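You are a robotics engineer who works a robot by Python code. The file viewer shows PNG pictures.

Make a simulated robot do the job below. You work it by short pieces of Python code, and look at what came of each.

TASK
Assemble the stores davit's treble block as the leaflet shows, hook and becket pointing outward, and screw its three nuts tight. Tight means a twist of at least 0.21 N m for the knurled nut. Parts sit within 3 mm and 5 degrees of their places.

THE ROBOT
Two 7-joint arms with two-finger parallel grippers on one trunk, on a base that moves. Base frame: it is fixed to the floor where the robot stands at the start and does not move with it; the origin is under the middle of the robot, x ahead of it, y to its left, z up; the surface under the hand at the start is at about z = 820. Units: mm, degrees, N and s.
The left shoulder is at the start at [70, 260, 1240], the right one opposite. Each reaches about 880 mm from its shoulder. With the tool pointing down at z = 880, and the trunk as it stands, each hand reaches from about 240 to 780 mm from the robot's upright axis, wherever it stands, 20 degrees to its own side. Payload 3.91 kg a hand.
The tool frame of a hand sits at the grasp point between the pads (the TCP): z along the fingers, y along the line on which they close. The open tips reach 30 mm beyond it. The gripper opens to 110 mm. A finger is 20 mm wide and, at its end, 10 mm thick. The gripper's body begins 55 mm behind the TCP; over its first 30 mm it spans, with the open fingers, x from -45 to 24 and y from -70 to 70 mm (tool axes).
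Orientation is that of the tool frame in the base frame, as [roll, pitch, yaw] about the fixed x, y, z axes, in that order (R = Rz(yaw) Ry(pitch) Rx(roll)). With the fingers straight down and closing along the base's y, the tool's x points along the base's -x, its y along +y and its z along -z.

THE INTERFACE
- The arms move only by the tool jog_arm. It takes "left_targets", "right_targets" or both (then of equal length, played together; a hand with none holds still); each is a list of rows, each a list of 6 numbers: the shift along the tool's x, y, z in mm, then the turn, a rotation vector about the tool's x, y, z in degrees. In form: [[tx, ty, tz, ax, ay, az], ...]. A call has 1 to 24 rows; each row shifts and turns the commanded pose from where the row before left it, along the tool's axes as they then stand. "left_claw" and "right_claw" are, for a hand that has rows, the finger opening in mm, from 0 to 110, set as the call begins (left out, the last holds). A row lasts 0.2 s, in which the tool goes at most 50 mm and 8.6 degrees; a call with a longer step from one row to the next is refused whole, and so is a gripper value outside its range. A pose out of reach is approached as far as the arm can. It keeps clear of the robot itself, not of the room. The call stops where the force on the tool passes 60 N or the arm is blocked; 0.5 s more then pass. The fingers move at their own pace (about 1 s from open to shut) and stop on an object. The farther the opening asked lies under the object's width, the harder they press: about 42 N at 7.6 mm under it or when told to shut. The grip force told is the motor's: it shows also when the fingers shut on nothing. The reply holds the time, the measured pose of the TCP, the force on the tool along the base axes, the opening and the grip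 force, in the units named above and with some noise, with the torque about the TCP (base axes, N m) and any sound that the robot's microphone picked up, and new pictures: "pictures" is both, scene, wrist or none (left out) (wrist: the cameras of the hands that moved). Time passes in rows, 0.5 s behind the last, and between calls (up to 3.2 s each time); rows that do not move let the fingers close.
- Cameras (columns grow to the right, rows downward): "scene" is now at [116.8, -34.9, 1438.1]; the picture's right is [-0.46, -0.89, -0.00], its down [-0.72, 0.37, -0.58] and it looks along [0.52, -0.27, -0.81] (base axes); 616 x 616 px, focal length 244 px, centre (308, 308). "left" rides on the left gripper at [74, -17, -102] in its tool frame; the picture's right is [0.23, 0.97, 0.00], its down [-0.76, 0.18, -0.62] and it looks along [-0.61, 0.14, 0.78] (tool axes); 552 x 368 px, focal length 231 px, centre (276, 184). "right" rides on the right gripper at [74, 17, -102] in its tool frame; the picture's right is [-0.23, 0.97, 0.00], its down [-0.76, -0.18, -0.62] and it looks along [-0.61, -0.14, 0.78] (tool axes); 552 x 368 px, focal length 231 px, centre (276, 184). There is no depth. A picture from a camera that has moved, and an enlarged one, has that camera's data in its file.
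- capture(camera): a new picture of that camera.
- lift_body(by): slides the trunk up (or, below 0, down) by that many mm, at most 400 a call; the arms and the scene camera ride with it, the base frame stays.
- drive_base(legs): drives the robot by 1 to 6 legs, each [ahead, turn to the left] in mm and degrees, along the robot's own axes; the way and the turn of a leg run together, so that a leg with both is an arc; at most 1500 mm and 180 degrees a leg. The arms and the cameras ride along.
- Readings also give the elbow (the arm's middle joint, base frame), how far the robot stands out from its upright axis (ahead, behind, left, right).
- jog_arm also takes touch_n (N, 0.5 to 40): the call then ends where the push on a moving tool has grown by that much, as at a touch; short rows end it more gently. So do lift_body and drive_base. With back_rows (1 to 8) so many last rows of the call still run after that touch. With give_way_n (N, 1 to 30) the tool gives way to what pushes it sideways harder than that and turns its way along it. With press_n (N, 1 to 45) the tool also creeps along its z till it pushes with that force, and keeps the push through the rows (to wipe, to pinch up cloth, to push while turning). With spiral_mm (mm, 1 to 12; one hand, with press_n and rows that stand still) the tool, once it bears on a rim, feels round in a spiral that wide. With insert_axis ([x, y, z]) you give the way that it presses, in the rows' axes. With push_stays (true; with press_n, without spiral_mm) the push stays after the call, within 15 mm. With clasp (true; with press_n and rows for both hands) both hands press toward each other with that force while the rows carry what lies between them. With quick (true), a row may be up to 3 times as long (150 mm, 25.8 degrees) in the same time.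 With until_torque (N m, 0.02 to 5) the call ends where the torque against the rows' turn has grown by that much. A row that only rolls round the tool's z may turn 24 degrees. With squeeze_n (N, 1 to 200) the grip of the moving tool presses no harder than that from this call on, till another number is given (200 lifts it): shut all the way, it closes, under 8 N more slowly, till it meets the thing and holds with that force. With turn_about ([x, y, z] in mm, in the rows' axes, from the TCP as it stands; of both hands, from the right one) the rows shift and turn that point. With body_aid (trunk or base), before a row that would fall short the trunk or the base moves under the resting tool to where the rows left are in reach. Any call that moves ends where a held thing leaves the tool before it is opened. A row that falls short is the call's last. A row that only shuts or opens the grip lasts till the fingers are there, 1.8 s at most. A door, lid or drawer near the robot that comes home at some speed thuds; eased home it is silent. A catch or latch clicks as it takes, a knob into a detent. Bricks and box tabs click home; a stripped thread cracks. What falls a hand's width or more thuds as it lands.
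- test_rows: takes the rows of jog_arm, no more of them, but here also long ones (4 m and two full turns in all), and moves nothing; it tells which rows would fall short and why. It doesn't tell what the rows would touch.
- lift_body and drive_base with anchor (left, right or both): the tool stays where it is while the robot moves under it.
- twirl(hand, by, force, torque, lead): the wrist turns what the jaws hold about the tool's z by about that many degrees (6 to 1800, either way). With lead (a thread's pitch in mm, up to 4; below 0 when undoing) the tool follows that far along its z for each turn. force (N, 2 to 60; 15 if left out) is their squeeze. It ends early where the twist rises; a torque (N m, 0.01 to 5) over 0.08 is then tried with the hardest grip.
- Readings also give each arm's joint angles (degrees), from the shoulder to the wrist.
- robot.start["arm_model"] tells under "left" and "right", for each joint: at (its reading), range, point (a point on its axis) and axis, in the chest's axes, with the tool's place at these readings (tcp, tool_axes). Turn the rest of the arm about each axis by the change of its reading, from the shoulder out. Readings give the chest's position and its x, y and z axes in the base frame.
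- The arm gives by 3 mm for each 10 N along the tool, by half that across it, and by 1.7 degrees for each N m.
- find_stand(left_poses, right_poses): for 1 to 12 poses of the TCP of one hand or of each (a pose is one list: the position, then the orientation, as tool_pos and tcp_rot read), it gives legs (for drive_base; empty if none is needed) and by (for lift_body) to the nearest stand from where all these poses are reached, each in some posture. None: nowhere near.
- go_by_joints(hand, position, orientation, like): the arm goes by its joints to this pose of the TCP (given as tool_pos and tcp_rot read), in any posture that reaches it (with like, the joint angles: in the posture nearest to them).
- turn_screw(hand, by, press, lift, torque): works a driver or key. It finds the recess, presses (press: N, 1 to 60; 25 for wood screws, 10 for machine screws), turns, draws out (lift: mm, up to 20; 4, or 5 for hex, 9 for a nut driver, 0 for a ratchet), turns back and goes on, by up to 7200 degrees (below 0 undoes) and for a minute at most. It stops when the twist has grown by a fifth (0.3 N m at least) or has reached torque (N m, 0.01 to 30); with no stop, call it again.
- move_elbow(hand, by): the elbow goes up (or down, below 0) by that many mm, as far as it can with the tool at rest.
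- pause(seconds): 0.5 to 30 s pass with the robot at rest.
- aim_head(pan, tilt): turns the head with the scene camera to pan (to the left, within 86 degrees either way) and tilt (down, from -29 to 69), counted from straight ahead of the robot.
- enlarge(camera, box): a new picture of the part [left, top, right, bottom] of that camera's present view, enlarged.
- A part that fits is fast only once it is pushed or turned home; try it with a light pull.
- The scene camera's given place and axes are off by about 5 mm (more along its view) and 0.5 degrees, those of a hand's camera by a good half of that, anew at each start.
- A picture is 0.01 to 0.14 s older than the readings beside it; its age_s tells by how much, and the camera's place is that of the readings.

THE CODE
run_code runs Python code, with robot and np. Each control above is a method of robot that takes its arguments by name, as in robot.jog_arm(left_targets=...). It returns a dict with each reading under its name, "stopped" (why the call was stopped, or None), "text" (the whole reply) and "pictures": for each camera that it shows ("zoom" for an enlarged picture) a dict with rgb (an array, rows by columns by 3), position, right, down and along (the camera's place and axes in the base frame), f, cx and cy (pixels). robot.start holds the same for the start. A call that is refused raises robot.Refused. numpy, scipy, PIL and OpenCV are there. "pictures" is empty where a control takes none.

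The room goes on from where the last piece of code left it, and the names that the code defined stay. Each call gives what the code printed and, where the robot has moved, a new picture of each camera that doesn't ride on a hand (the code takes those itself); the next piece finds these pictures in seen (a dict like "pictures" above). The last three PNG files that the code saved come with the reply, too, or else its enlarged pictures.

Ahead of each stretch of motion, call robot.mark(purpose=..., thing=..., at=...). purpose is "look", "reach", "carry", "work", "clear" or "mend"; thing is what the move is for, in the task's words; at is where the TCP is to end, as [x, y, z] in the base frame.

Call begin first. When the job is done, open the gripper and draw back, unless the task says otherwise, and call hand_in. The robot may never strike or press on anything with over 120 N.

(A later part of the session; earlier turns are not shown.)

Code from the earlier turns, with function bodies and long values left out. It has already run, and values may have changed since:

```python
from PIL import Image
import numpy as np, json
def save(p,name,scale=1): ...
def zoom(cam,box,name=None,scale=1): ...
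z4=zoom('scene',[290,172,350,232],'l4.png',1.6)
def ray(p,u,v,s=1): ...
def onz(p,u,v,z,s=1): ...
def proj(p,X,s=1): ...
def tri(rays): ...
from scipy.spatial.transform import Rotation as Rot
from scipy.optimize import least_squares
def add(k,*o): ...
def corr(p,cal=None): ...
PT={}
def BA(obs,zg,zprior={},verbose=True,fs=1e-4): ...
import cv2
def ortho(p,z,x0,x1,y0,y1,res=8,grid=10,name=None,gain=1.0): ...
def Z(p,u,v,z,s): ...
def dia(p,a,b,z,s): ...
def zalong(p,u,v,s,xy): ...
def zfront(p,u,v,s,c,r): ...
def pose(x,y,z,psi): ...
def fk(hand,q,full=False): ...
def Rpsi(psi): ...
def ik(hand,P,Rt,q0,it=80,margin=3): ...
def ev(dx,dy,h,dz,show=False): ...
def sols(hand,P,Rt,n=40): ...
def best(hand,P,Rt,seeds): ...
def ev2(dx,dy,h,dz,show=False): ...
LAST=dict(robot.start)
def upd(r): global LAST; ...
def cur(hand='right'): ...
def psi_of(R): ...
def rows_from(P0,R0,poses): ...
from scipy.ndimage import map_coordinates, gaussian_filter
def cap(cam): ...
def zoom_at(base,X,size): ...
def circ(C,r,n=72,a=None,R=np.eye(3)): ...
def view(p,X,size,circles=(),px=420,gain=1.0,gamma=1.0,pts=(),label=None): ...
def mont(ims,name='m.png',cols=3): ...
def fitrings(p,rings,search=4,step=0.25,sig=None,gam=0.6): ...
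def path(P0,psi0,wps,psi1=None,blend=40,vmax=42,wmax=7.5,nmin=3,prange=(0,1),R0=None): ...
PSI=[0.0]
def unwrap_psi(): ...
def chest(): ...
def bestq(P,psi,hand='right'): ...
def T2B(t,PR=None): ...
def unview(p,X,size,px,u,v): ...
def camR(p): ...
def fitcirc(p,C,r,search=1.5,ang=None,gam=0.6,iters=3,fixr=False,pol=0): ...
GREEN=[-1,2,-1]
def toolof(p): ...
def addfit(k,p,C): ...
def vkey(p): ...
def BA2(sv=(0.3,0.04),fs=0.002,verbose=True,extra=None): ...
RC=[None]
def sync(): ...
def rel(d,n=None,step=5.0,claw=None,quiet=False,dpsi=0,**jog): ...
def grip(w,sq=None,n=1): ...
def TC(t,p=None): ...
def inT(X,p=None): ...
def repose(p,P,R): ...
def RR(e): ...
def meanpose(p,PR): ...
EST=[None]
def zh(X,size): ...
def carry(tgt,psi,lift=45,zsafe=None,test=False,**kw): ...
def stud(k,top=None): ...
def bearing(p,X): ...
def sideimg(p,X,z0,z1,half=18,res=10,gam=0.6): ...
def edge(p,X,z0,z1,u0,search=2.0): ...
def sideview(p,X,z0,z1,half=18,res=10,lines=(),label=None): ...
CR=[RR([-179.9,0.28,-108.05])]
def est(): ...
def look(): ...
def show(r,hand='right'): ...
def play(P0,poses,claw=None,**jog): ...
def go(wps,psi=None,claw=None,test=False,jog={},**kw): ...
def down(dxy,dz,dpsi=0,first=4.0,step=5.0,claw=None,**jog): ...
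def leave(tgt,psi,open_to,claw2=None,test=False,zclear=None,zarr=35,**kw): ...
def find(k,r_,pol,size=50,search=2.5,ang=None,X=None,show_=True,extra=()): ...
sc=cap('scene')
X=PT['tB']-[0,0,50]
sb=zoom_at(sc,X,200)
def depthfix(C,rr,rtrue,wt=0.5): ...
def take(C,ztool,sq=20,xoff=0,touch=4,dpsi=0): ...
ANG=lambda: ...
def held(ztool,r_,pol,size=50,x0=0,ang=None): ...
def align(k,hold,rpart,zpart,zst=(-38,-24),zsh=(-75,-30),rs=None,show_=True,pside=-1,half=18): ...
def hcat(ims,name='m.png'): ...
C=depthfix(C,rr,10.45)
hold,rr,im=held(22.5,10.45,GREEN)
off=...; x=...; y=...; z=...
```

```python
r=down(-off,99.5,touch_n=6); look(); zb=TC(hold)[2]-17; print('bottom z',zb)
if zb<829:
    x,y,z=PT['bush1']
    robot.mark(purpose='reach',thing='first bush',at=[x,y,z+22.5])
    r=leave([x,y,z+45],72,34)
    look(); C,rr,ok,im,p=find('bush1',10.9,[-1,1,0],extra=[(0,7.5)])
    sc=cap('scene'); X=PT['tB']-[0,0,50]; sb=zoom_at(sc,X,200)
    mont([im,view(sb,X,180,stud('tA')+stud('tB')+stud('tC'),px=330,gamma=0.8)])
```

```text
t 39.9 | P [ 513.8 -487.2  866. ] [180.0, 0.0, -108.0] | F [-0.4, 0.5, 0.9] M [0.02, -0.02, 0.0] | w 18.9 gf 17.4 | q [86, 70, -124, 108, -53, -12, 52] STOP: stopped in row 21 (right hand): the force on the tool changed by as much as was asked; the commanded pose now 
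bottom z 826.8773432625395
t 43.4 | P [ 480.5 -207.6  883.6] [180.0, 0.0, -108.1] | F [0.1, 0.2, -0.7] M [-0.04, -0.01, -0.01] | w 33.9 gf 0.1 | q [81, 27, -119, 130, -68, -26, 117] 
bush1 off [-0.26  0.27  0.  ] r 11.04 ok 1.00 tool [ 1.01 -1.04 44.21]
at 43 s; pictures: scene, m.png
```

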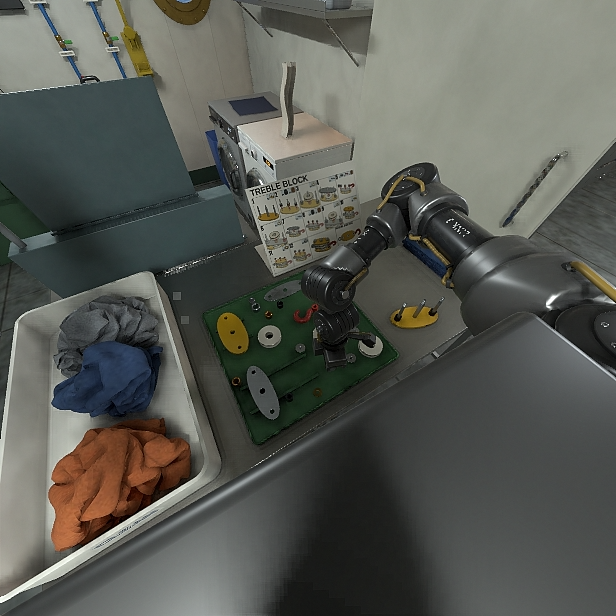

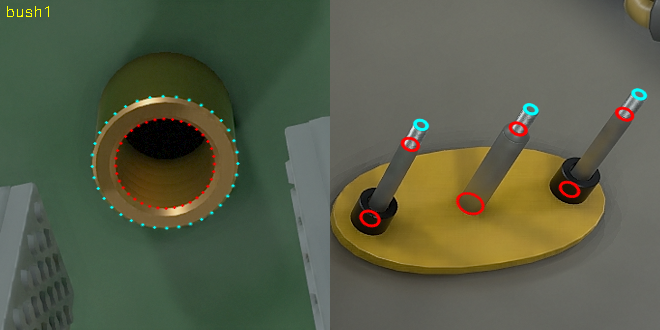

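```python
BR=[-1,1,0]
r=take(depthfix(C,rr,11.0),22.5)
hold,rr,im=held(22.5,11.0,BR)
if 18<LAST['right_gripper_width']<22.5:
    x,y,z=PT['tB']; robot.mark(purpose='carry',thing='first bush',at=[x,y,866])
    r=carry([x,y,z+39.5+9],72)
    off,im2=align('tB',hold,11.0,(-14,-8),zst=(-42,-28)); hcat([im,im2])
```

```text
take [  0.59  -1.43 -21.43]
t 44.8 | P [ 481.5 -209.9  863. ] [180.0, 0.0, -108.0] | F [-0.4, -0.6, 0.0] M [0.0, -0.01, 0.02] | w 33.9 gf 0.0 | q [78, 28, -119, 126, -66, -28, 112] 
t 46.2 | P [ 481.1 -209.4  863.2] [179.9, -0.1, -108.0] | F [0.5, 0.6, -0.8] M [-0.01, 0.0, 0.05] | w 20.6 gf 19.8 | q [78, 28, -119, 126, -66, -28, 113] 
held [-0.66 -0.23 22.5 ] r 11.00 ok 0.92
t 49.0 | P [ 497.6 -547.5  963.1] [179.9, 0.0, -108.0] | F [0.5, -0.1, 0.7] M [0.0, -0.01, 0.0] | w 20.6 gf 19.8 | q [101, 83, -118, 111, -73, -5, 45] 
  part by hand -0.65 by edge -0.43 (0.57)
   scene stud 0.50 width 13.85 part -0.43
   right stud -1.50 width 13.85 part 1.38
  offset [ 2.03 -2.26] by poses [ 1.1  -0.86] z of part top over stud 25.9
at 49 s; pictures: scene, m.png
```

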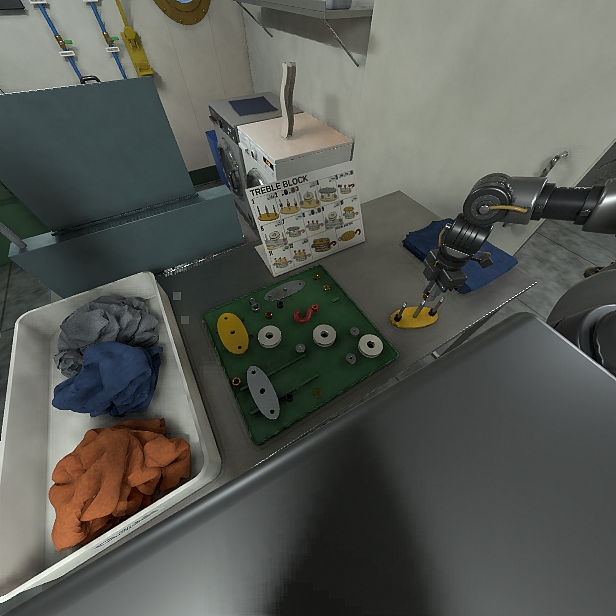

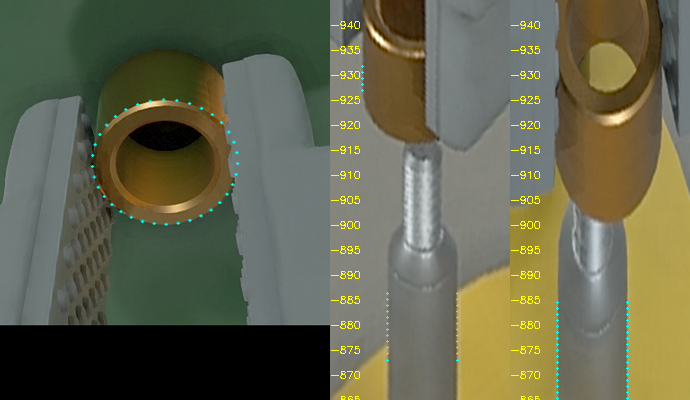

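```python
r=down(-off*0.9,96.5,touch_n=6); look(); zb=TC(hold)[2]-17; print('bottom z',zb)
WH=[-1,-1,-1]
if zb<829:
    x,y,z=PT['sheaveA']
    robot.mark(purpose='reach',thing='first sheave',at=[x,y,z+14])
    r=leave([x,y,z+45],72,84)
    look(); C,rr,ok,im,p=find('sheaveA',34.9,WH,size=100,ang=np.radians(np.linspace(-80,80,60)+72),extra=[(0,11.5),(-16.5,35)])
    sc=cap('scene'); X=PT['tB']-[0,0,50]; sb=zoom_at(sc,X,200)
    mont([im,view(sb,X,180,stud('tA')+stud('tB')+stud('tC'),px=330,gamma=0.8)])
```

```text
t 53.4 | P [ 494.4 -544.8  864.9] [179.9, -0.1, -108.0] | F [-0.1, -0.3, -0.3] M [-0.02, -0.01, 0.04] | w 20.9 gf 20.2 | q [85, 77, -123, 103, -53, -9, 41] 
bottom z 825.0702408493878
t 57.0 | P [ 473.4 -350.1  885.9] [179.9, -0.1, -108.1] | F [1.5, -0.5, -0.3] M [0.03, 0.0, 0.01] | w 83.7 gf 0.0 | q [80, 57, -117, 129, -64, -25, 85] 
sheaveA off [-0.49  0.73  0.  ] r 34.68 ok 0.93 tool [-0.37 -0.46 46.32]
at 57 s; pictures: scene, m.png
```

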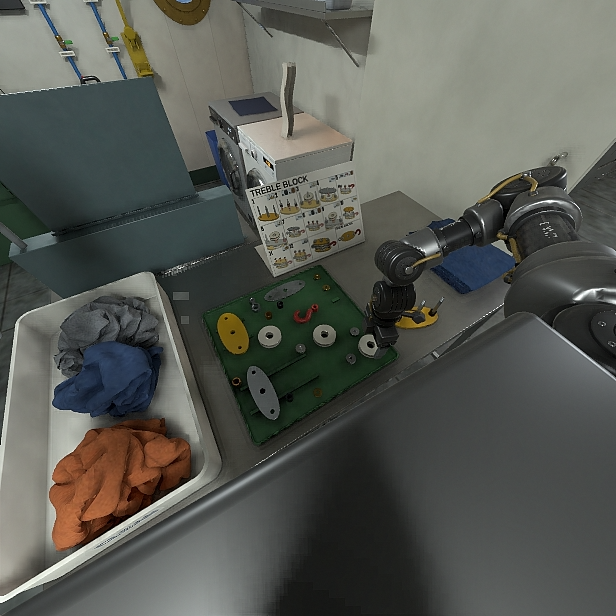

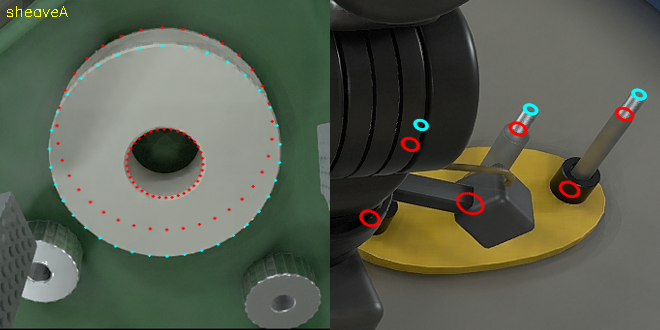

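```python
d=C-TC([0,0,13.5]); print(d)
r=down(d[:2],-d[2]-0.8,touch_n=3,first=5)
look(); print('tips z',TC([0,0,30])[2])
r=grip(0,sq=25)
look(); p=zh(TC([0,0,14]),100)
a=np.radians(np.r_[np.linspace(-60,60,50)]+72)
C1,r1,ok1=fitcirc(p,TC([0,-0.2,14.3]),34.8,pol=WH,search=2,ang=a); print(inT(C1),r1,ok1)
C2,r2,ok2=fitcirc(p,TC([0,-0.2,14.3]),12.3,pol=1,search=2); print(inT(C2),r2,ok2)
hcat([view(p,TC([0,0,14]),105,[(C1,r1),(C2,r2),(C2-[0,0,16.5],35,(255,0,0))],px=560,gamma=0.8)])
```

```text
[  0.47   0.15 -32.82]
t 59.3 | P [ 474.2 -351.6  853.5] [180.0, -0.1, -108.0] | F [0.6, -0.2, 0.8] M [0.0, 0.01, -0.02] | w 83.6 gf 0.1 | q [76, 55, -118, 124, -59, -28, 81] STOP: stopped in row 7 (right hand): the force on the tool changed by as much as was asked; the commanded pose now l
tips z 822.9800414890984
t 60.4 | P [ 473.9 -351.3  853.8] [-179.9, -0.1, -108.1] | F [0.2, 0.6, 0.6] M [0.03, 0.04, -0.03] | w 68.5 gf 24.8 | q [76, 55, -118, 124, -59, -28, 81] 
[ 1.28  0.09 14.3 ] 34.43983426600426 1.0
[ 1.58  0.18 14.3 ] 11.170904424395866 0.9777777777777777
at 60 s; pictures: scene, m.png
```

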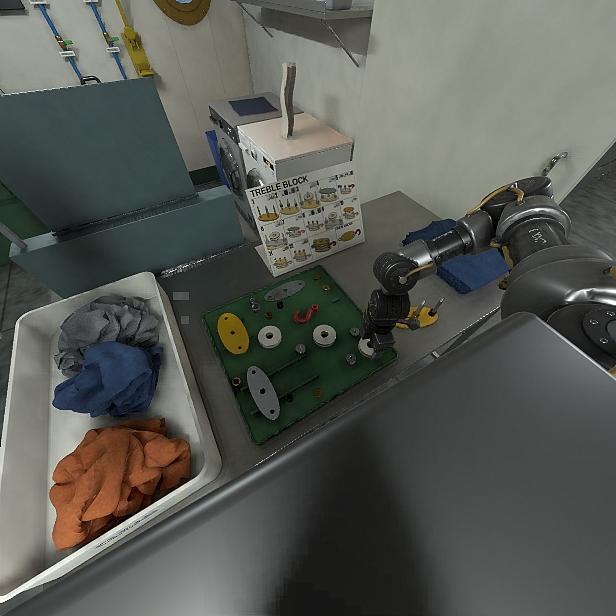

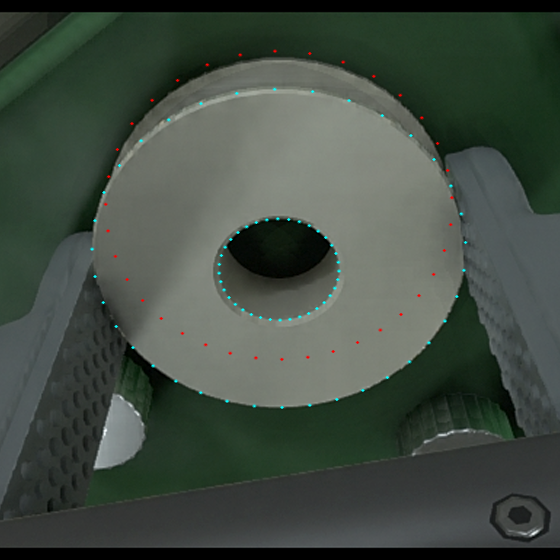

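```python
hold=np.array([0.7,0.0,15.2])
x,y,z=PT['tB']; robot.mark(purpose='carry',thing='first sheave',at=[x,y,861])
P=est()[0]
tg=np.array([x,y,z+30.5+10]); tg[:2]-=(Rpsi(72)@hold)[:2]
r=go([[P[0],P[1],tg[2]+18],tg],72,blend=30)
look(); sc=cap('scene'); X=PT['tB']
s1=zoom_at(sc,X,120); zc=zh(PT['tC'],40); zw=zh(TC(hold),110)
H=TC(hold); print(H-X)
hcat([view(s1,X+[0,0,5],110,stud('tA')+stud('tB')+stud('tC')+[(H,34.7,(0,255,0)),(H,11.5,(0,255,0)),(H-[0,0,15.5],35,(0,255,0))],px=500,gamma=0.8),view(zc,PT['tC'],30,stud('tC')+[(PT['tC']-[0,0,71],10.5,(0,255,0))],px=500,gamma=0.8)])
```

```text
t 62.8 | P [ 497.3 -544.4  956.7] [-179.9, 0.0, -108.1] | F [-0.4, 0.4, -0.3] M [-0.03, 0.0, 0.02] | w 68.5 gf 24.5 | q [92, 83, -111, 111, -72, -6, 45] 
[ 1.3   0.28 26.02]
at 63 s; pictures: scene, m.png
```

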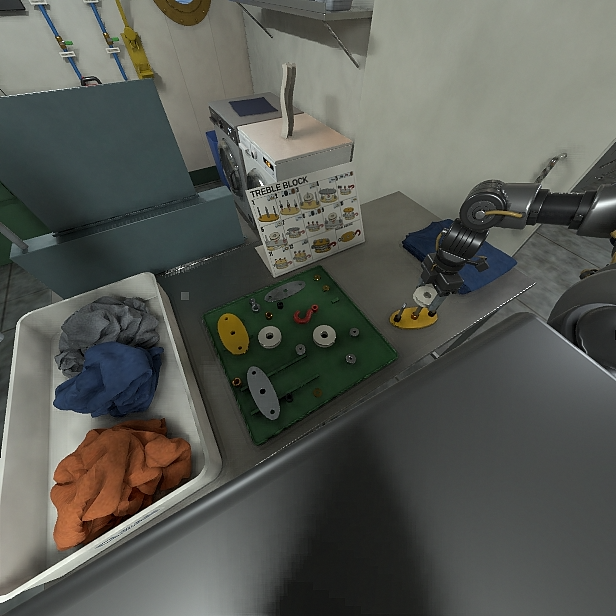

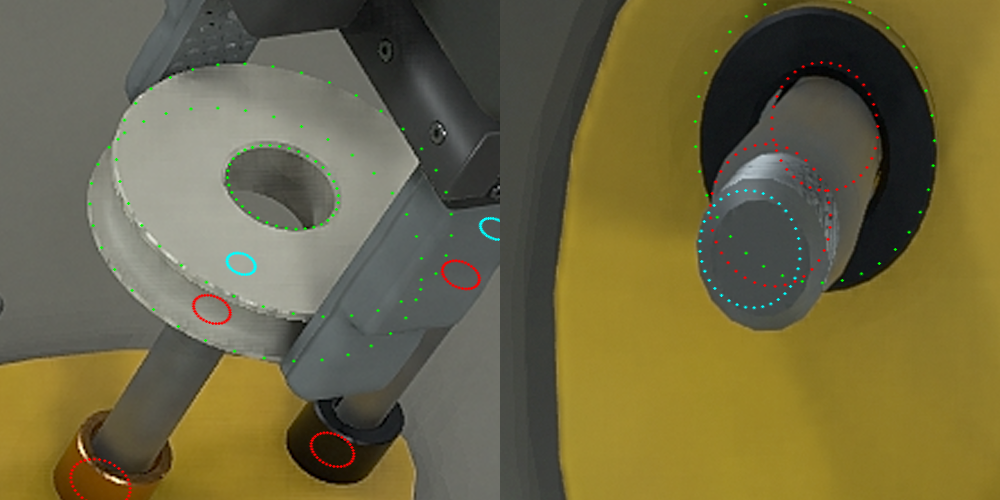

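```python
def studtop(k,guess=None):
    p=zh(PT[k],40); b,s=fitrings(p,[(PT[k],3.0),(PT[k]-[0,0,1],4.0)],search=2.5,step=0.2,sig=1.0)
    C,rr,ok=fitcirc(p,PT[k]+b,3.0,search=0.5,pol=0)
    print('  top',k,b[:2],(C-PT[k])[:2],'r %.2f ok %.2f'%(rr,ok))
    if ok<0.5: C=PT[k]+b
    return C-PT[k],view(p,C,22,[(C,3.0),(C-[0,0,1],4.0,(255,0,0))],px=250,gamma=0.8)
def scene_lat(s1,k,zst=(-38,-24)):
    X=PT[k]; rs=7 if k=='tB' else 5; zr=(X[2]+zst[0],X[2]+zst[1]); e=[edge(s1,X,*zr,s*rs,2.2) for s in(-1,1)]
    print('  scene stud %.2f width %.2f'%((e[0][0]+e[1][0])/2,e[1][0]-e[0][0])); return (e[0][0]+e[1][0])/2,bearing(s1,X)[1]
def fuse(offh,n=None,lat=None,sx=0.7,sy=0.3,sl=0.3):
    R=Rpsi(PSI[0]); A=[R[:2,0]/sx,R[:2,1]/sy]; B=[offh[:2]@R[:2,0]/sx,offh[:2]@R[:2,1]/sy]
    if n is not None: A.append(n/sl);B.append(lat/sl); print('  lateral by hand %.2f by scene %.2f'%(offh[:2]@n,lat))
    off=np.linalg.lstsq(np.array(A),np.array(B),rcond=None)[0]; print('  hand',offh[:2],'fused',off); return off
dC,im1=studtop('tC')
offh=H-(PT['tB']+dC)
Cs,rs_,ok=fitcirc(s1,H,11.9,pol=1,search=1.5); print(Cs-H,rs_,ok)
Cs2,rs2,ok2=fitcirc(s1,H,34.7,pol=WH,search=1.5,ang=np.radians(np.linspace(-120,40,60))); print(Cs2-H,rs2,ok2)
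us,n=scene_lat(s1,'tB',(-62,-48))
off=fuse(offh,n,(Cs-X)[:2]@n-us)
hcat([im1,view(s1,H,90,[(Cs,rs_),(Cs2,rs2)],px=350)])
```

```text
top tC [-0.32  0.68] [-0.23  0.74] r 3.01 ok 0.72
[-0.12  1.01  0.  ] 11.389787709146841 0.8888888888888888
[-0.38  0.76  0.  ] 35.26101868701862 0.6833333333333333
  scene stud 0.40 width 13.85
  lateral by hand -1.20 by scene -2.00
  hand [ 1.53 -0.46] fused [1.89 0.18]
at 63 s; pictures: m.png
```

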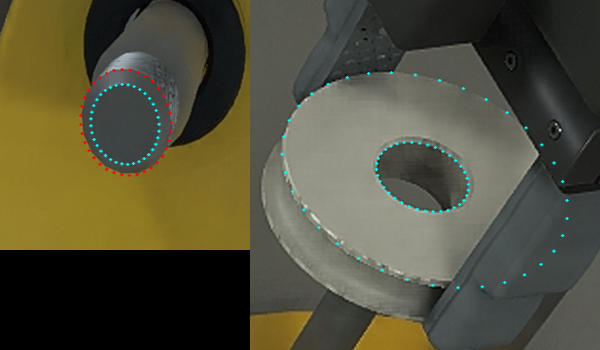

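```python
print(TC([0,0,30]))
r=down(-off,TC([0,0,30])[2]-831.8,touch_n=5); look(); zb=TC([0,0,30])[2]; print('tips z',zb)
def ang2(a,b): d=np.array(b)-np.array(a); return float(np.degrees(np.arctan2(d[1],d[0])))
if zb<835:
    x,y,z=PT['p1b']; ps=ang2(PT['p1a'],PT['p1c'])+180; print(ps)
    robot.mark(purpose='reach',thing='first grey plate',at=[x,y,z+24.5])
    leave([x,y,z+47],ps,78,test=True)
    r=leave([x,y,z+47],ps,78)
    look(); Cb,rr,ok,im,p=find('p1b',7.6,[1,-1.5,1]); Cc,rr2,ok2,im2,p2=find('p1c',5.6,[1,-1.5,1]); print(np.linalg.norm(Cb-Cc),ang2(Cb,Cc))
    sc=cap('scene'); X=PT['tB']-[0,0,50]; sb=zoom_at(sc,X,200)
    mont([im,im2,view(sb,X,180,stud('tA')+stud('tB')+stud('tC')+[(PT['tB']-[0,0,72],34.8,(0,255,0))],px=330,gamma=0.8)])
```

```text
[ 497.84 -544.24  926.07]
t 67.6 | P [ 495.4 -544.2  861.4] [-179.7, 0.0, -108.2] | F [-0.9, 0.3, 0.6] M [0.02, -0.02, 0.0] | w 68.5 gf 24.7 | q [82, 76, -120, 102, -52, -9, 41] STOP: stopped in row 20 (right hand): the force on the tool changed by as much as was asked; the commanded pose now 
tips z 831.8902692267513
182.85677946901075
21 every row is in reach
t 72.6 | P [498.9 -13.8 883. ] [179.8, 0.0, 3.1] | F [0.7, -1.2, 0.5] M [0.01, -0.01, 0.01] | w 78.5 gf 0.0 | q [82, -4, -117, 108, -66, -15, 18] 
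p1b off [ 0.95 -1.28  0.  ] r 6.65 ok 0.49 tool [ 0.37  0.83 47.48]
p1c off [-0.43 -1.31  0.  ] r 5.30 ok 1.00 tool [59.13  1.07 47.49]
58.76287908579557 2.8343145264118967
at 73 s; pictures: scene, m.png
```

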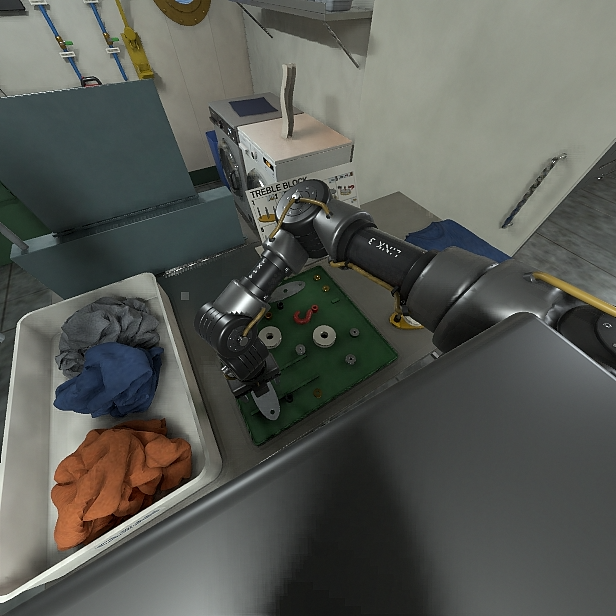

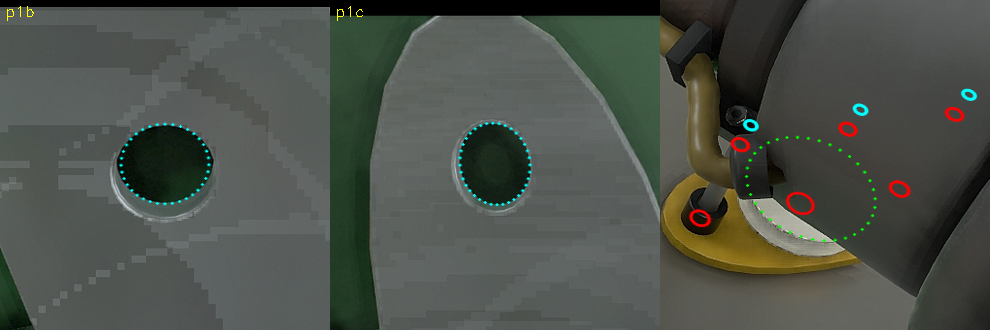

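```python
def thruhole(p,C,r,t,pol=0,search=1.6,fitr=True):
    """hole of a plate (top at C[2], thickness t) from the outline of what is seen through it"""
    q=corr(p); o=q['position']; C=np.array(C,float)
    im=gaussian_filter((np.asarray(p['rgb']).astype(float)/255)**0.6,(0.7,0.7,0))
    a=np.linspace(0,2*np.pi,90,endpoint=False); dirs=np.stack([np.cos(a),np.sin(a),0*a],1)
    k=(o[2]-C[2]+t)/(o[2]-C[2])
    def resid(x,E):
        Eb=o[:2]+(E-o[:2])*k
        return np.maximum(np.linalg.norm(E-x[:2],axis=1),np.linalg.norm(Eb-x[:2],axis=1))-(x[2] if fitr else r)
    x=np.array([C[0],C[1],r])
    for it in range(3):
        M=np.array([*(x[:2]+(o[:2]+(x[:2]-o[:2])/k))/2,C[2]])
        rs=np.linspace(0.5,r+2,150); R0_=np.array([rs[np.argmin(np.abs(resid(x,M[:2]+np.outer(rs,d[:2]))))] for d in dirs])
        tt=np.arange(-search,search,0.04); Pp=M+dirs[:,None]*(R0_[:,None]+tt[None])[:,:,None]; uv=proj(q,Pp)-0.5
        v=np.stack([map_coordinates(im[...,c],[uv[...,1],uv[...,0]],order=1,mode='nearest') for c in range(3)],-1)
        gr=np.gradient(gaussian_filter(v,(0,2,0)),axis=1); g=np.linalg.norm(gr,axis=-1) if np.isscalar(pol) and pol==0 else gr@(np.ones(3)*pol if np.isscalar(pol) else np.array(pol))
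        E=Pp[np.arange(90),g[:,2:-2].argmax(1)+2][:,:2]
        x=least_squares(resid,x,args=(E,),loss='cauchy',f_scale=0.1).x; search=max(0.5,search*0.55)
    return np.array([x[0],x[1],C[2]]),x[2],float(np.mean(np.abs(resid(x,E))<0.2))
PG=[1,-1.2,1]
Cb,r1,o1=thruhole(p,PT['p1b']+[0,-1,0],7.5,3.6,PG); Cc,r2,o2=thruhole(p2,PT['p1c']+[-0.5,-1,0],5.5,3.6,PG)
print(inT(Cb),r1,o1,inT(Cc),r2,o2,np.linalg.norm(Cb-Cc),ang2(Cb,Cc))
o=corr(rc:=RC[0])['position']; s=60/np.linalg.norm(Cb-Cc); s=1+(s-1)*0.6; Cb2=o+(Cb-o)*s; print(inT(Cb2))
r=take(Cb2,24.8,sq=30,dpsi=ang2(Cb,Cc)+180-PSI[0])
look(); p=zh(TC([0,0,25]),50); p2=zh(TC([60,0,25]),50)
Cb,r1,o1=thruhole(p,TC([0,0,24.8]),7.5,3.6,PG); Cc,r2,o2=thruhole(p2,TC([60,0,24.8]),5.5,3.6,PG)
print(inT(Cb),r1,o1,inT(Cc),r2,o2,np.linalg.norm(Cb-Cc))
hcat([view(p,Cb,40,[(Cb,r1),(Cb-[0,0,3.6],r1,(255,0,0))],px=330,gamma=0.7),view(p2,Cc,40,[(Cc,r2),(Cc-[0,0,3.6],r2,(255,0,0))],px=330,gamma=0.7),view(zh(TC([0,0,25]),110),TC([0,0,25]),110,px=330,gamma=0.7)])
```

```text
[-0.63  0.64 47.47] 7.470344463593362 1.0 [58.9   0.82 47.49] 5.553128344296461 1.0 59.52669045324756 2.886883786233659
[-0.98  0.57 48.17]
take [ -0.94  -0.71 -23.37]
t 74.0 | P [499.  -16.2 858.8] [179.8, 0.0, 3.1] | F [1.1, -0.4, 1.2] M [0.01, 0.05, 0.01] | w 78.5 gf 0.0 | q [80, -3, -118, 105, -65, -17, 15] 
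t 75.2 | P [497.1 -14.7 858.6] [179.8, 0.1, 3.1] | F [0.0, -0.7, 0.1] M [-0.08, -0.08, 0.02] | w 57.5 gf 27.3 | q [79, -4, -118, 105, -65, -17, 15] 
[ 0.5  -0.15 24.8 ] 7.498450340927352 1.0 [60.49  0.03 24.8 ] 5.5908469882825145 1.0 59.9934465886875
at 75 s; pictures: scene, m.png
```

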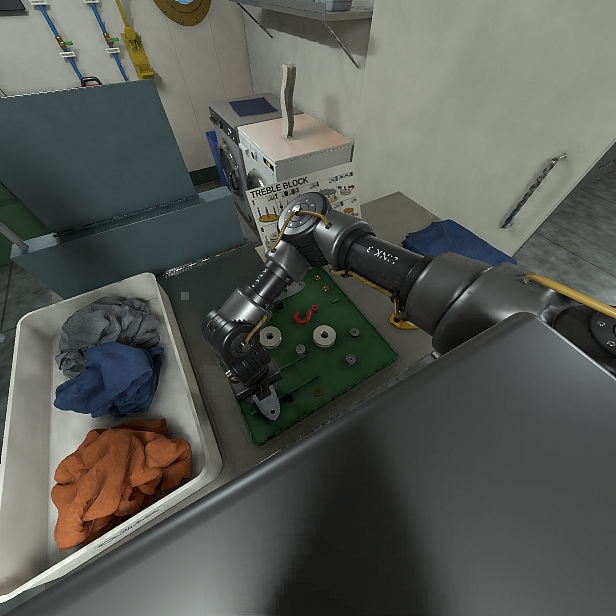

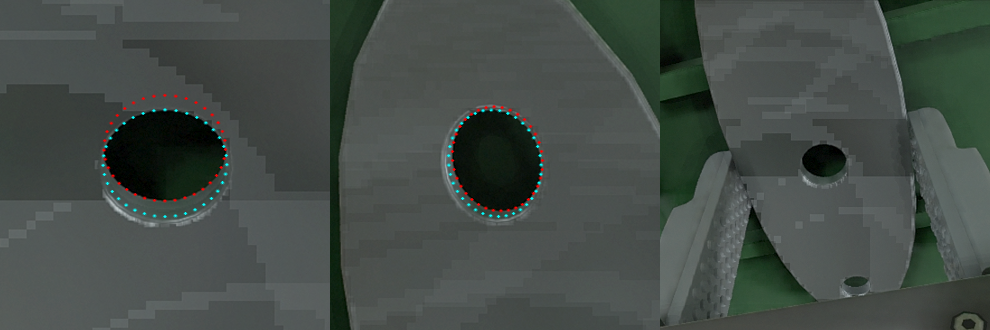

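```python
def carry(tgt,psi,lift=45,zsafe=None,test=False,rad=150,**kw):
    P=est()[0]; tgt=np.array(tgt,float); zs=zsafe or tgt[2]+6
    B=PT['tB'][:2]; a=P[:2]; b=tgt[:2]
    ts=np.linspace(0,1,101); dist=np.linalg.norm(a+np.outer(ts,b-a)-B,axis=1); t=ts[np.argmax(dist<rad)]
    m=a+(b-a)*max(t,0.2)
    wps=[[a[0],a[1],P[2]+lift],[m[0],m[1],zs],tgt]
    L=np.linalg.norm(np.diff(np.array([P]+wps),axis=0),axis=1).sum()
    return go(wps,psi,blend=[min(28,lift*0.6),60],test=test,prange=(lift*0.8/L,0.92),**kw)
def over(k,hold,below,gap,psi):
    t=PT[k].copy(); t[:2]-=(Rpsi(psi)@np.array(hold))[:2]; t[2]+=hold[2]+below+gap; return t
hb,hc=inT(Cb),inT(Cc)
ps=ang2(PT['tC'],PT['tA'])+np.degrees(np.arctan2(hc[1]-hb[1],hc[0]-hb[0])); print(ps)
robot.mark(purpose='carry',thing='first grey plate',at=[496,-545,873])
tg=over('tB',hb,5.2,8,ps)
carry(tg,ps,rad=190,test=True)
r=carry(tg,ps,rad=190)
def plateview(hb,hc,t):
    look(); sc=cap('scene'); s1=zoom_at(sc,PT['tB'],160)
    p=zh(TC(hb),50); p2=zh(TC(hc),50)
    Hb,Hc=TC(hb),TC(hc); Ha=2*Hb-Hc
    cs=stud('tA')+stud('tB')+stud('tC'); hs=[(Ha,5.6,(0,255,0)),(Hb,7.5,(0,255,0)),(Hc,5.6,(0,255,0))]
    print('by poses',Hb-PT['tB'],Hc-PT['tC'])
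    hcat([view(p,Hb,30,hs+[(PT['tB'],3)],px=330,gamma=0.7),view(p2,Hc,30,hs+[(PT['tC'],3)],px=330,gamma=0.7),view(s1,PT['tB'],170,cs+hs,px=560,gamma=0.7)])
    return s1,p,p2
s1,p,p2=plateview(hb,hc,3.6)
```

```text
72.05111585407897
19 every row is in reach
t 79.6 | P [ 497.5 -545.1  953.2] [179.7, 0.0, -107.6] | F [-0.5, 0.1, -2.1] M [0.0, 0.0, 0.02] | w 57.5 gf 27.6 | q [99, 82, -120, 110, -69, -6, 44] 
by poses [ 0.71 -0.36 13.39] [ 1.13 -0.51 13.37]
at 80 s; pictures: scene, m.png
```

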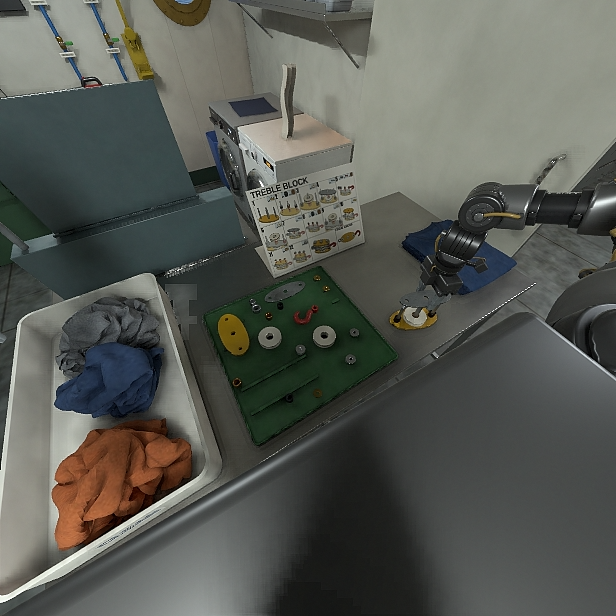

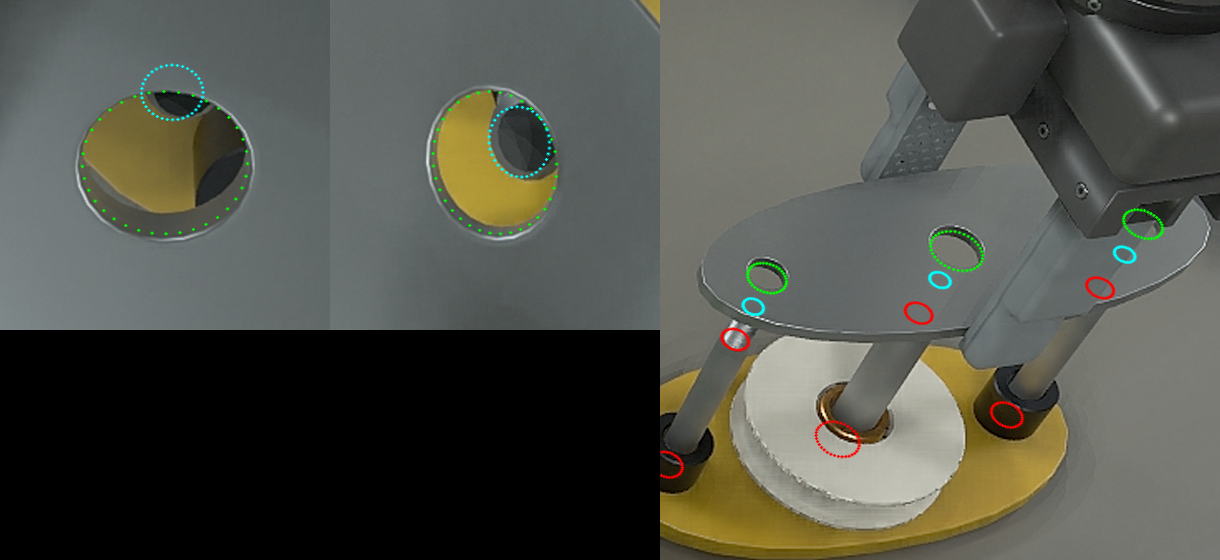

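```python
def arcfit(p,X,r,a0,a1,pol,search=2.0):
    a=np.radians(np.linspace(a0,a1,40)); b,s=fitrings(p,[(X,r,a)],search=search,step=0.2)
    C,rr,ok=fitcirc(p,X+b,r,search=0.6,ang=a,pol=pol,fixr=True); return C,ok
YL=[1,0.6,-1.6]
Tc,ok1=arcfit(p2,PT['tC']-[0,0,1],4.0,-75,75,YL); Tb,ok2=arcfit(p,PT['tB']-[0,0,1],4.0,20,80,YL)
Tc2,ok3=arcfit(p2,PT['tC'],3.0,-75,120,0)
print(Tc-PT['tC'],ok1,Tb-PT['tB'],ok2,Tc2-PT['tC'],ok3)
Hb,Hc=TC(hb),TC(hc); Ha=2*Hb-Hc
Sa,ra,oa=fitcirc(s1,Ha+[0,0,0.5],6.0,pol=0,search=1.5); Sb,rb,ob=fitcirc(s1,Hb+[0,0,0.5],7.9,pol=0,search=1.5)
print(Sa-Ha,ra,oa,Sb-Hb,rb,ob)
for k,S_ in(('tA',Sa),('tB',Sb)):
    us,n=scene_lat(s1,k,(-50,-40) if k=='tA' else (-62,-54)); print(k,n,'lat',(S_-PT[k])[:2]@n-us)
scene_lat(s1,'tC',(-62,-54))
hcat([view(p,Hb,30,[(Tb,4)],px=300,gamma=0.7),view(p2,Hc,24,[(Tc,4),(Tc2,3,(255,0,0))],px=300,gamma=0.7),view(s1,Ha,30,[(Sa,ra)],px=300),view(s1,Hb,30,[(Sb,rb)],px=300)])
```

```text
[-1.08  0.02 -1.  ] 0.975 [-1.28  0.15 -1.  ] 1.0 [-0.16  0.2   0.  ] 0.65
[ 0.99 -0.84  0.5 ] 5.660114017989879 0.8222222222222222 [ 0.96 -0.78  0.5 ] 7.6512218316404255 0.7777777777777778
  scene stud 0.53 width 10.20
tA [-0.88 -0.48] lat -1.4598006413251983
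  scene stud 0.48 width 13.80
tB [-0.91 -0.41] lat -1.536016216196228
  scene stud 1.13 width 8.00
at 80 s; pictures: m.png
```

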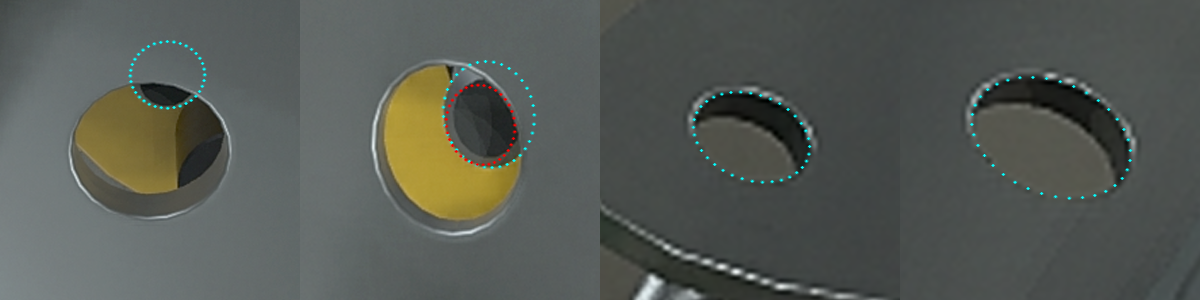

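```python
r=down([-1.95,0.5],80.8,dpsi=-0.15,touch_n=6); look(); zb=TC(hb)[2]; print('plate top z',zb)
if zb<851:
    x,y,z=PT['beckBoss']
    robot.mark(purpose='reach',thing='becket',at=[x,y,z+16])
    leave([x,y,z+45],182,68,claw2=36,test=True)
```

```text
t 84.0 | P [ 495.8 -545.5  875.3] [180.0, 0.0, -108.1] | F [-1.3, -0.9, -0.4] M [-0.01, -0.05, 0.06] | w 57.5 gf 27.0 | q [87, 77, -123, 104, -54, -9, 42] STOP: stopped in row 17 (right hand): the force on the tool changed by as much as was asked; the commanded pose now 
plate top z 850.219788112202
20 every row is in reach
at 84 s; pictures: scene
```

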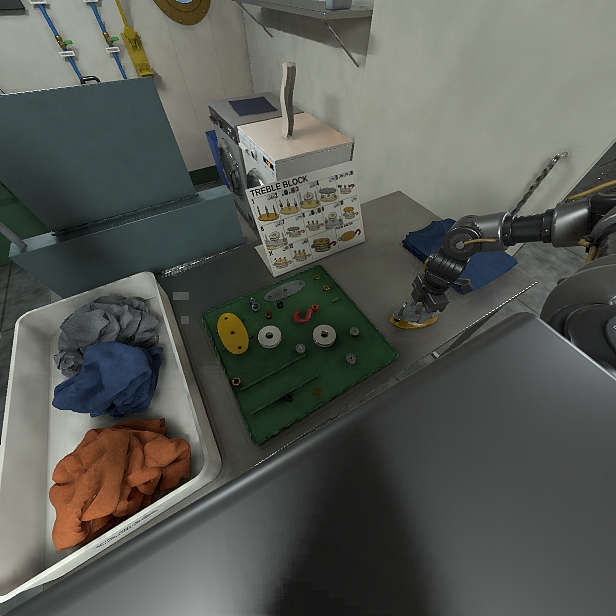

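```python
sc=cap('scene'); X=PT['tB']-[0,0,62]; s1=zoom_at(sc,X,180)
Hb,Hc=TC(hb),TC(hc); Ha=2*Hb-Hc
hcat([view(s1,X,175,[(Ha,5.6,(0,255,0)),(Hb,7.5,(0,255,0))],px=700,gamma=0.7),view(zh(TC([20,0,25]),130),TC([20,0,25]),130,px=450,gamma=0.7)])
```

```text
at 84 s; pictures: m.png
```

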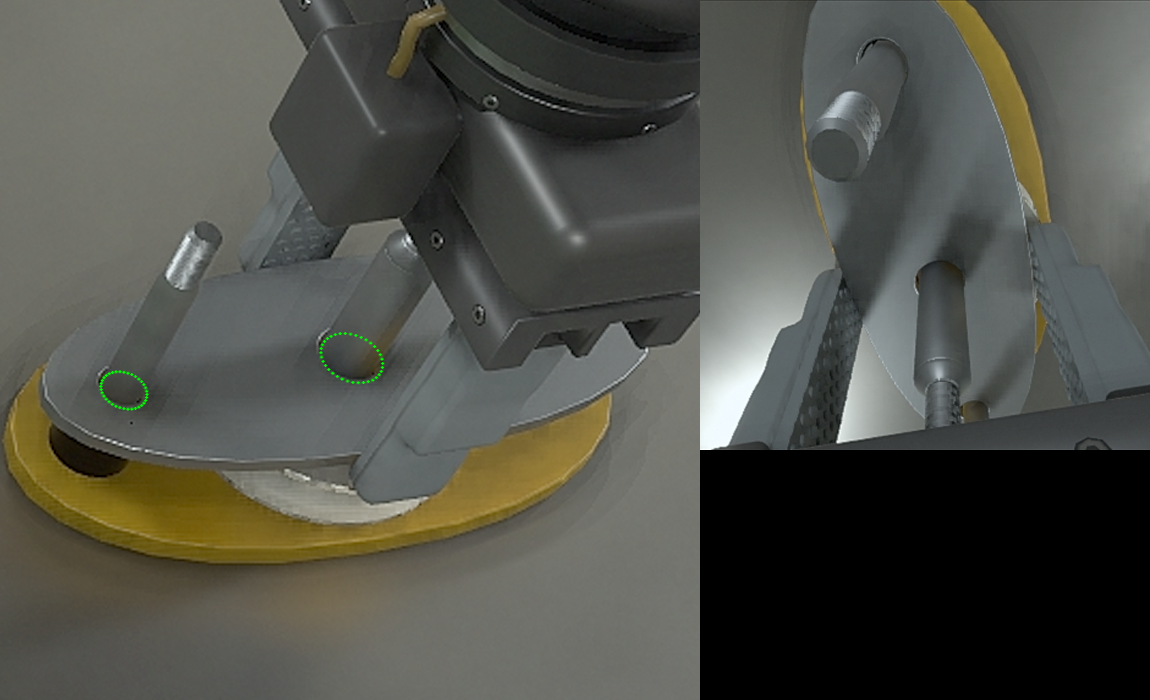

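```python
x,y,z=PT['beckBoss']
r=leave([x,y,z+45],182,68)
look(); Cb,rr,ok,im,p=find('beckBoss',10.4,GREEN,ang=np.radians(np.linspace(100,260,50)+182),extra=[(0,5.6)])
Ce,rr2,ok2,im2,p2=find('beckEye',14.4,GREEN,X=[766.5,-95.5,z],ang=np.radians(np.linspace(-110,110,50)+182),size=60)
print(ang2(Cb,Ce),np.linalg.norm(Cb-Ce))
hcat([im,im2,view(zh((Cb+Ce)/2,100),(Cb+Ce)/2,100,px=400,gamma=0.7)])
```

```text
t 88.8 | P [797.1 -94.2 883.4] [179.8, 0.1, 2.2] | F [0.7, 1.1, 0.4] M [0.0, 0.0, 0.01] | w 67.4 gf 0.1 | q [83, -8, -133, 34, -57, 28, -37] 
beckBoss off [-2.65 -1.59  0.  ] r 10.57 ok 1.00 tool [-1.77  1.9  44.2 ]
beckEye off [-1.7  -2.24  0.  ] r 14.96 ok 1.00 tool [-32.02   2.35  44.23]
-176.93618539684576 30.249067493968408
at 89 s; pictures: scene, m.png
```

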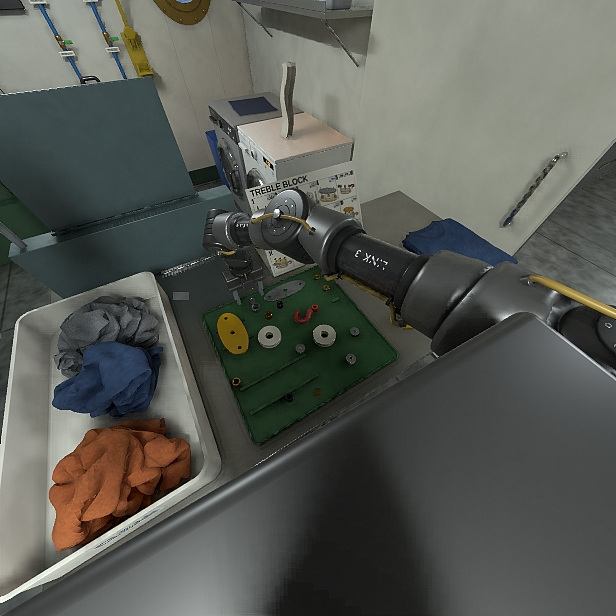

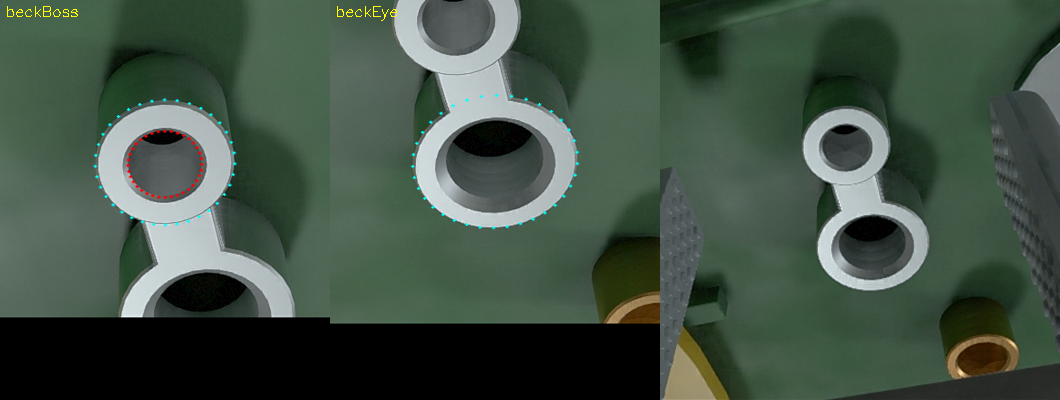

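```python
def take(C,ztool,sq=20,xoff=0,touch=4,dpsi=0,claw=None):
    d=C-TC([xoff,0,ztool]); print('take',d)
    r=down(d[:2],-d[2],touch_n=touch,first=5,dpsi=dpsi,claw=claw)
    if r['stopped']: return r
    return grip(0,sq=sq)
r=take(depthfix(Cb,rr,10.5),17.5,sq=30,dpsi=0.8,claw=34)
look(); p=zh(TC([-15,0,17.5]),70)
Cb,r1,o1=fitcirc(p,TC([0,-0.2,17.5]),6.3,pol=1,search=1.5); Ce,r2,o2=fitcirc(p,TC([-30.5,0,17.5]),11.5,pol=1,search=1.5)
hold,he=inT(Cb),inT(Ce); print(hold,r1,o1,he,r2,o2)
im=view(p,TC([-15,0,17.5]),70,[(Cb,r1),(Ce,r2)],px=400,gamma=0.7)
yaw_in=np.degrees(np.arctan2(-(he[1]-hold[1]),-(he[0]-hold[0]))); print('yaw in hand',yaw_in)
hcat([im])
```

```text
take [ -1.48  -2.07 -26.24]
t 90.5 | P [796.8 -94.5 858. ] [-180.0, 0.2, 2.9] | F [-0.2, -0.5, 0.6] M [-0.02, -0.01, -0.02] | w 33.4 gf 0.0 | q [79, -10, -136, 29, -54, 30, -38] 
t 91.5 | P [796.9 -95.4 857.1] [179.9, 0.2, 2.9] | F [-0.4, -0.7, 0.9] M [0.0, -0.02, 0.03] | w 20.3 gf 27.6 | q [79, -10, -136, 29, -54, 31, -38] 
[-0.03 -0.2  17.5 ] 6.2900308275195504 1.0 [-30.26   0.52  17.5 ] 10.627894019398887 0.7444444444444445
yaw in hand -1.368456946313148
at 91 s; pictures: scene, m.png
```

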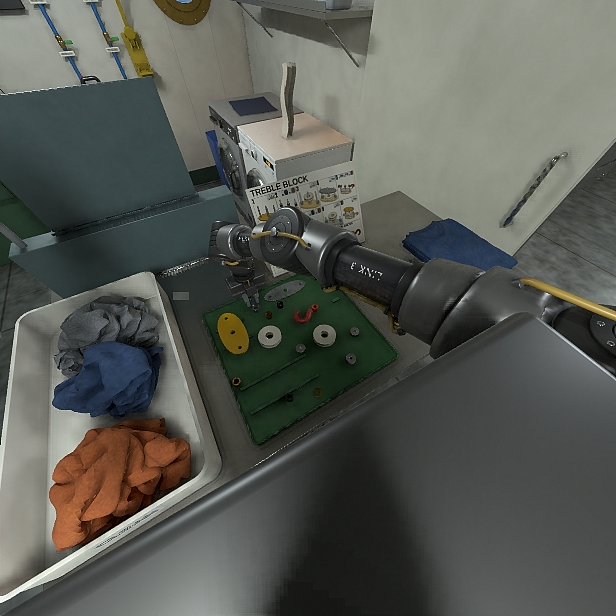

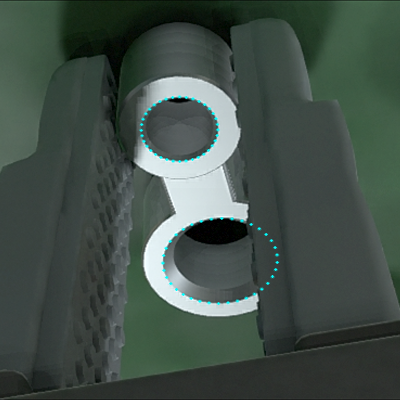

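```python
LINE=ang2(PT['tC'],PT['tA'])
ps=LINE-1.3
robot.mark(purpose='carry',thing='becket',at=[515,-488,882])
tg=over('tA',hold,16.5,9,ps); carry(tg,ps,test=True)
r=carry(tg,ps)
look(); H=TC(hold); He=TC(he); print('by poses',H-PT['tA'],ang2(H,He))
dB,im1=studtop('tB')
sc=cap('scene'); s1=zoom_at(sc,PT['tA'],110); X=PT['tA']
us,n=scene_lat(s1,'tA'); 
z2=zh(X-[0,0,25],100); e=[edge(z2,X,X[2]-62,X[2]-35,s*5,2.6) for s in(-1,1)]; n2=bearing(z2,X)[1]; print('hand stud',e,'by B',dB[:2]@n2)
ue=(He-X)[:2]@n; e2=edge(s1,He,He[2]-12,He[2]-5,-15,2.5); print('eye edge',e2)
offh=H-(X+dB)
off=fuse(offh,n,(H-X)[:2]@n+(e2[0]+15)-us)
hcat([im1,view(s1,X+[0,0,10],90,stud('tA')+stud('tB')+[(H,10.5,(0,255,0)),(He,15,(0,255,0)),(He-[0,0,16],15,(0,255,0))],px=450,gamma=0.7),view(z2,TC([0,0,35]),90,stud('tA')+[(H,6.3,(0,255,0))],px=450,gamma=0.7)])
```

```text
19 every row is in reach
t 95.7 | P [ 515.2 -488.5  959.5] [179.9, -0.1, -109.4] | F [-0.5, -0.3, -0.8] M [0.0, -0.02, 0.02] | w 20.3 gf 27.8 | q [89, 76, -107, 116, -73, -8, 58] 
by poses [ 0.59 -0.69 26.51] 72.02896458745214
  top tB [-0.56  0.32] [-0.56  0.28] r 2.99 ok 0.97
  scene stud 0.25 width 9.85
hand stud [(-5.674999999999944, 0.5010044574737549), (4.225000000000197, 0.40580567717552185)] by B -0.628954576914655
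eye edge (-14.124999999999924, 0.18212023377418518)
  lateral by hand -0.55 by scene 0.44
  hand [ 1.15 -0.97] fused [ 0.71 -1.76]
at 96 s; pictures: scene, m.png
```

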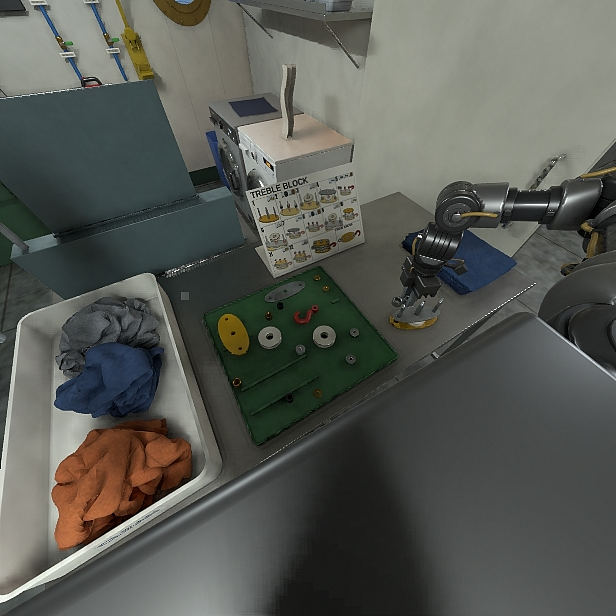

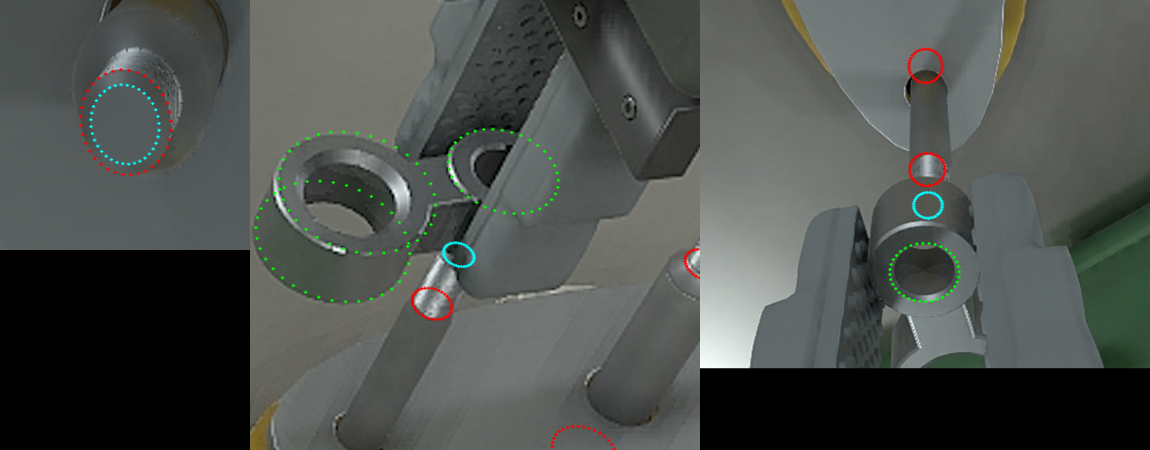

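```python
z4['cam']='scene'
cs=[(445,366),(851,241),(910,600),(519,729)]
ds=[ray(z4,u,v,1.6)[1] for u,v in cs]
lam=np.linalg.solve(np.stack([ds[1],-ds[2],ds[3]],1),ds[0]); Q=[ds[0],lam[0]*ds[1],lam[1]*ds[2],lam[2]*ds[3]]
a=np.linalg.norm(Q[1]-Q[0]);b=np.linalg.norm(Q[3]-Q[0]); print(a/b,np.degrees(np.arccos((Q[1]-Q[0])@(Q[3]-Q[0])/a/b)))
W=900;Hh=int(W*b/a)
Hm=cv2.getPerspectiveTransform(np.float32(cs)/1.6-0.5,np.float32([(0,0),(W,0),(W,Hh),(0,Hh)]))
lf=cv2.warpPerspective(np.asarray(z4['rgb']).astype(np.uint8),Hm,(W,Hh),flags=cv2.INTER_CUBIC); lf=np.clip(lf*1.6,0,255).astype(np.uint8)
f=lf.astype(float); red=(f[...,0]>1.5*f[...,1])&(f[...,0]>50)
hk=zoom_at(sc,[665,-230,831],130)
x0,x1,y0,y1,res=620,720,-300,-170,6
ho=ortho(hk,831,x0,x1,y0,y1,res,grid=0,gain=1.5)
Image.fromarray(lf[150:520]).save('o1.png'); Image.fromarray(ho).save('o2.png')
Cb,rr,ok=fitcirc(hk,PT['hookBoss'],10.4,pol=[-1,1,0],search=2,ang=np.radians(np.linspace(-100,80,50))); print(Cb,rr,ok)
```

```text
1.3215837420099554 92.09040390191632
[ 674.79 -270.1   839.1 ] 10.685499845895054 0.96
at 96 s; pictures: o1.png, o2.png
```

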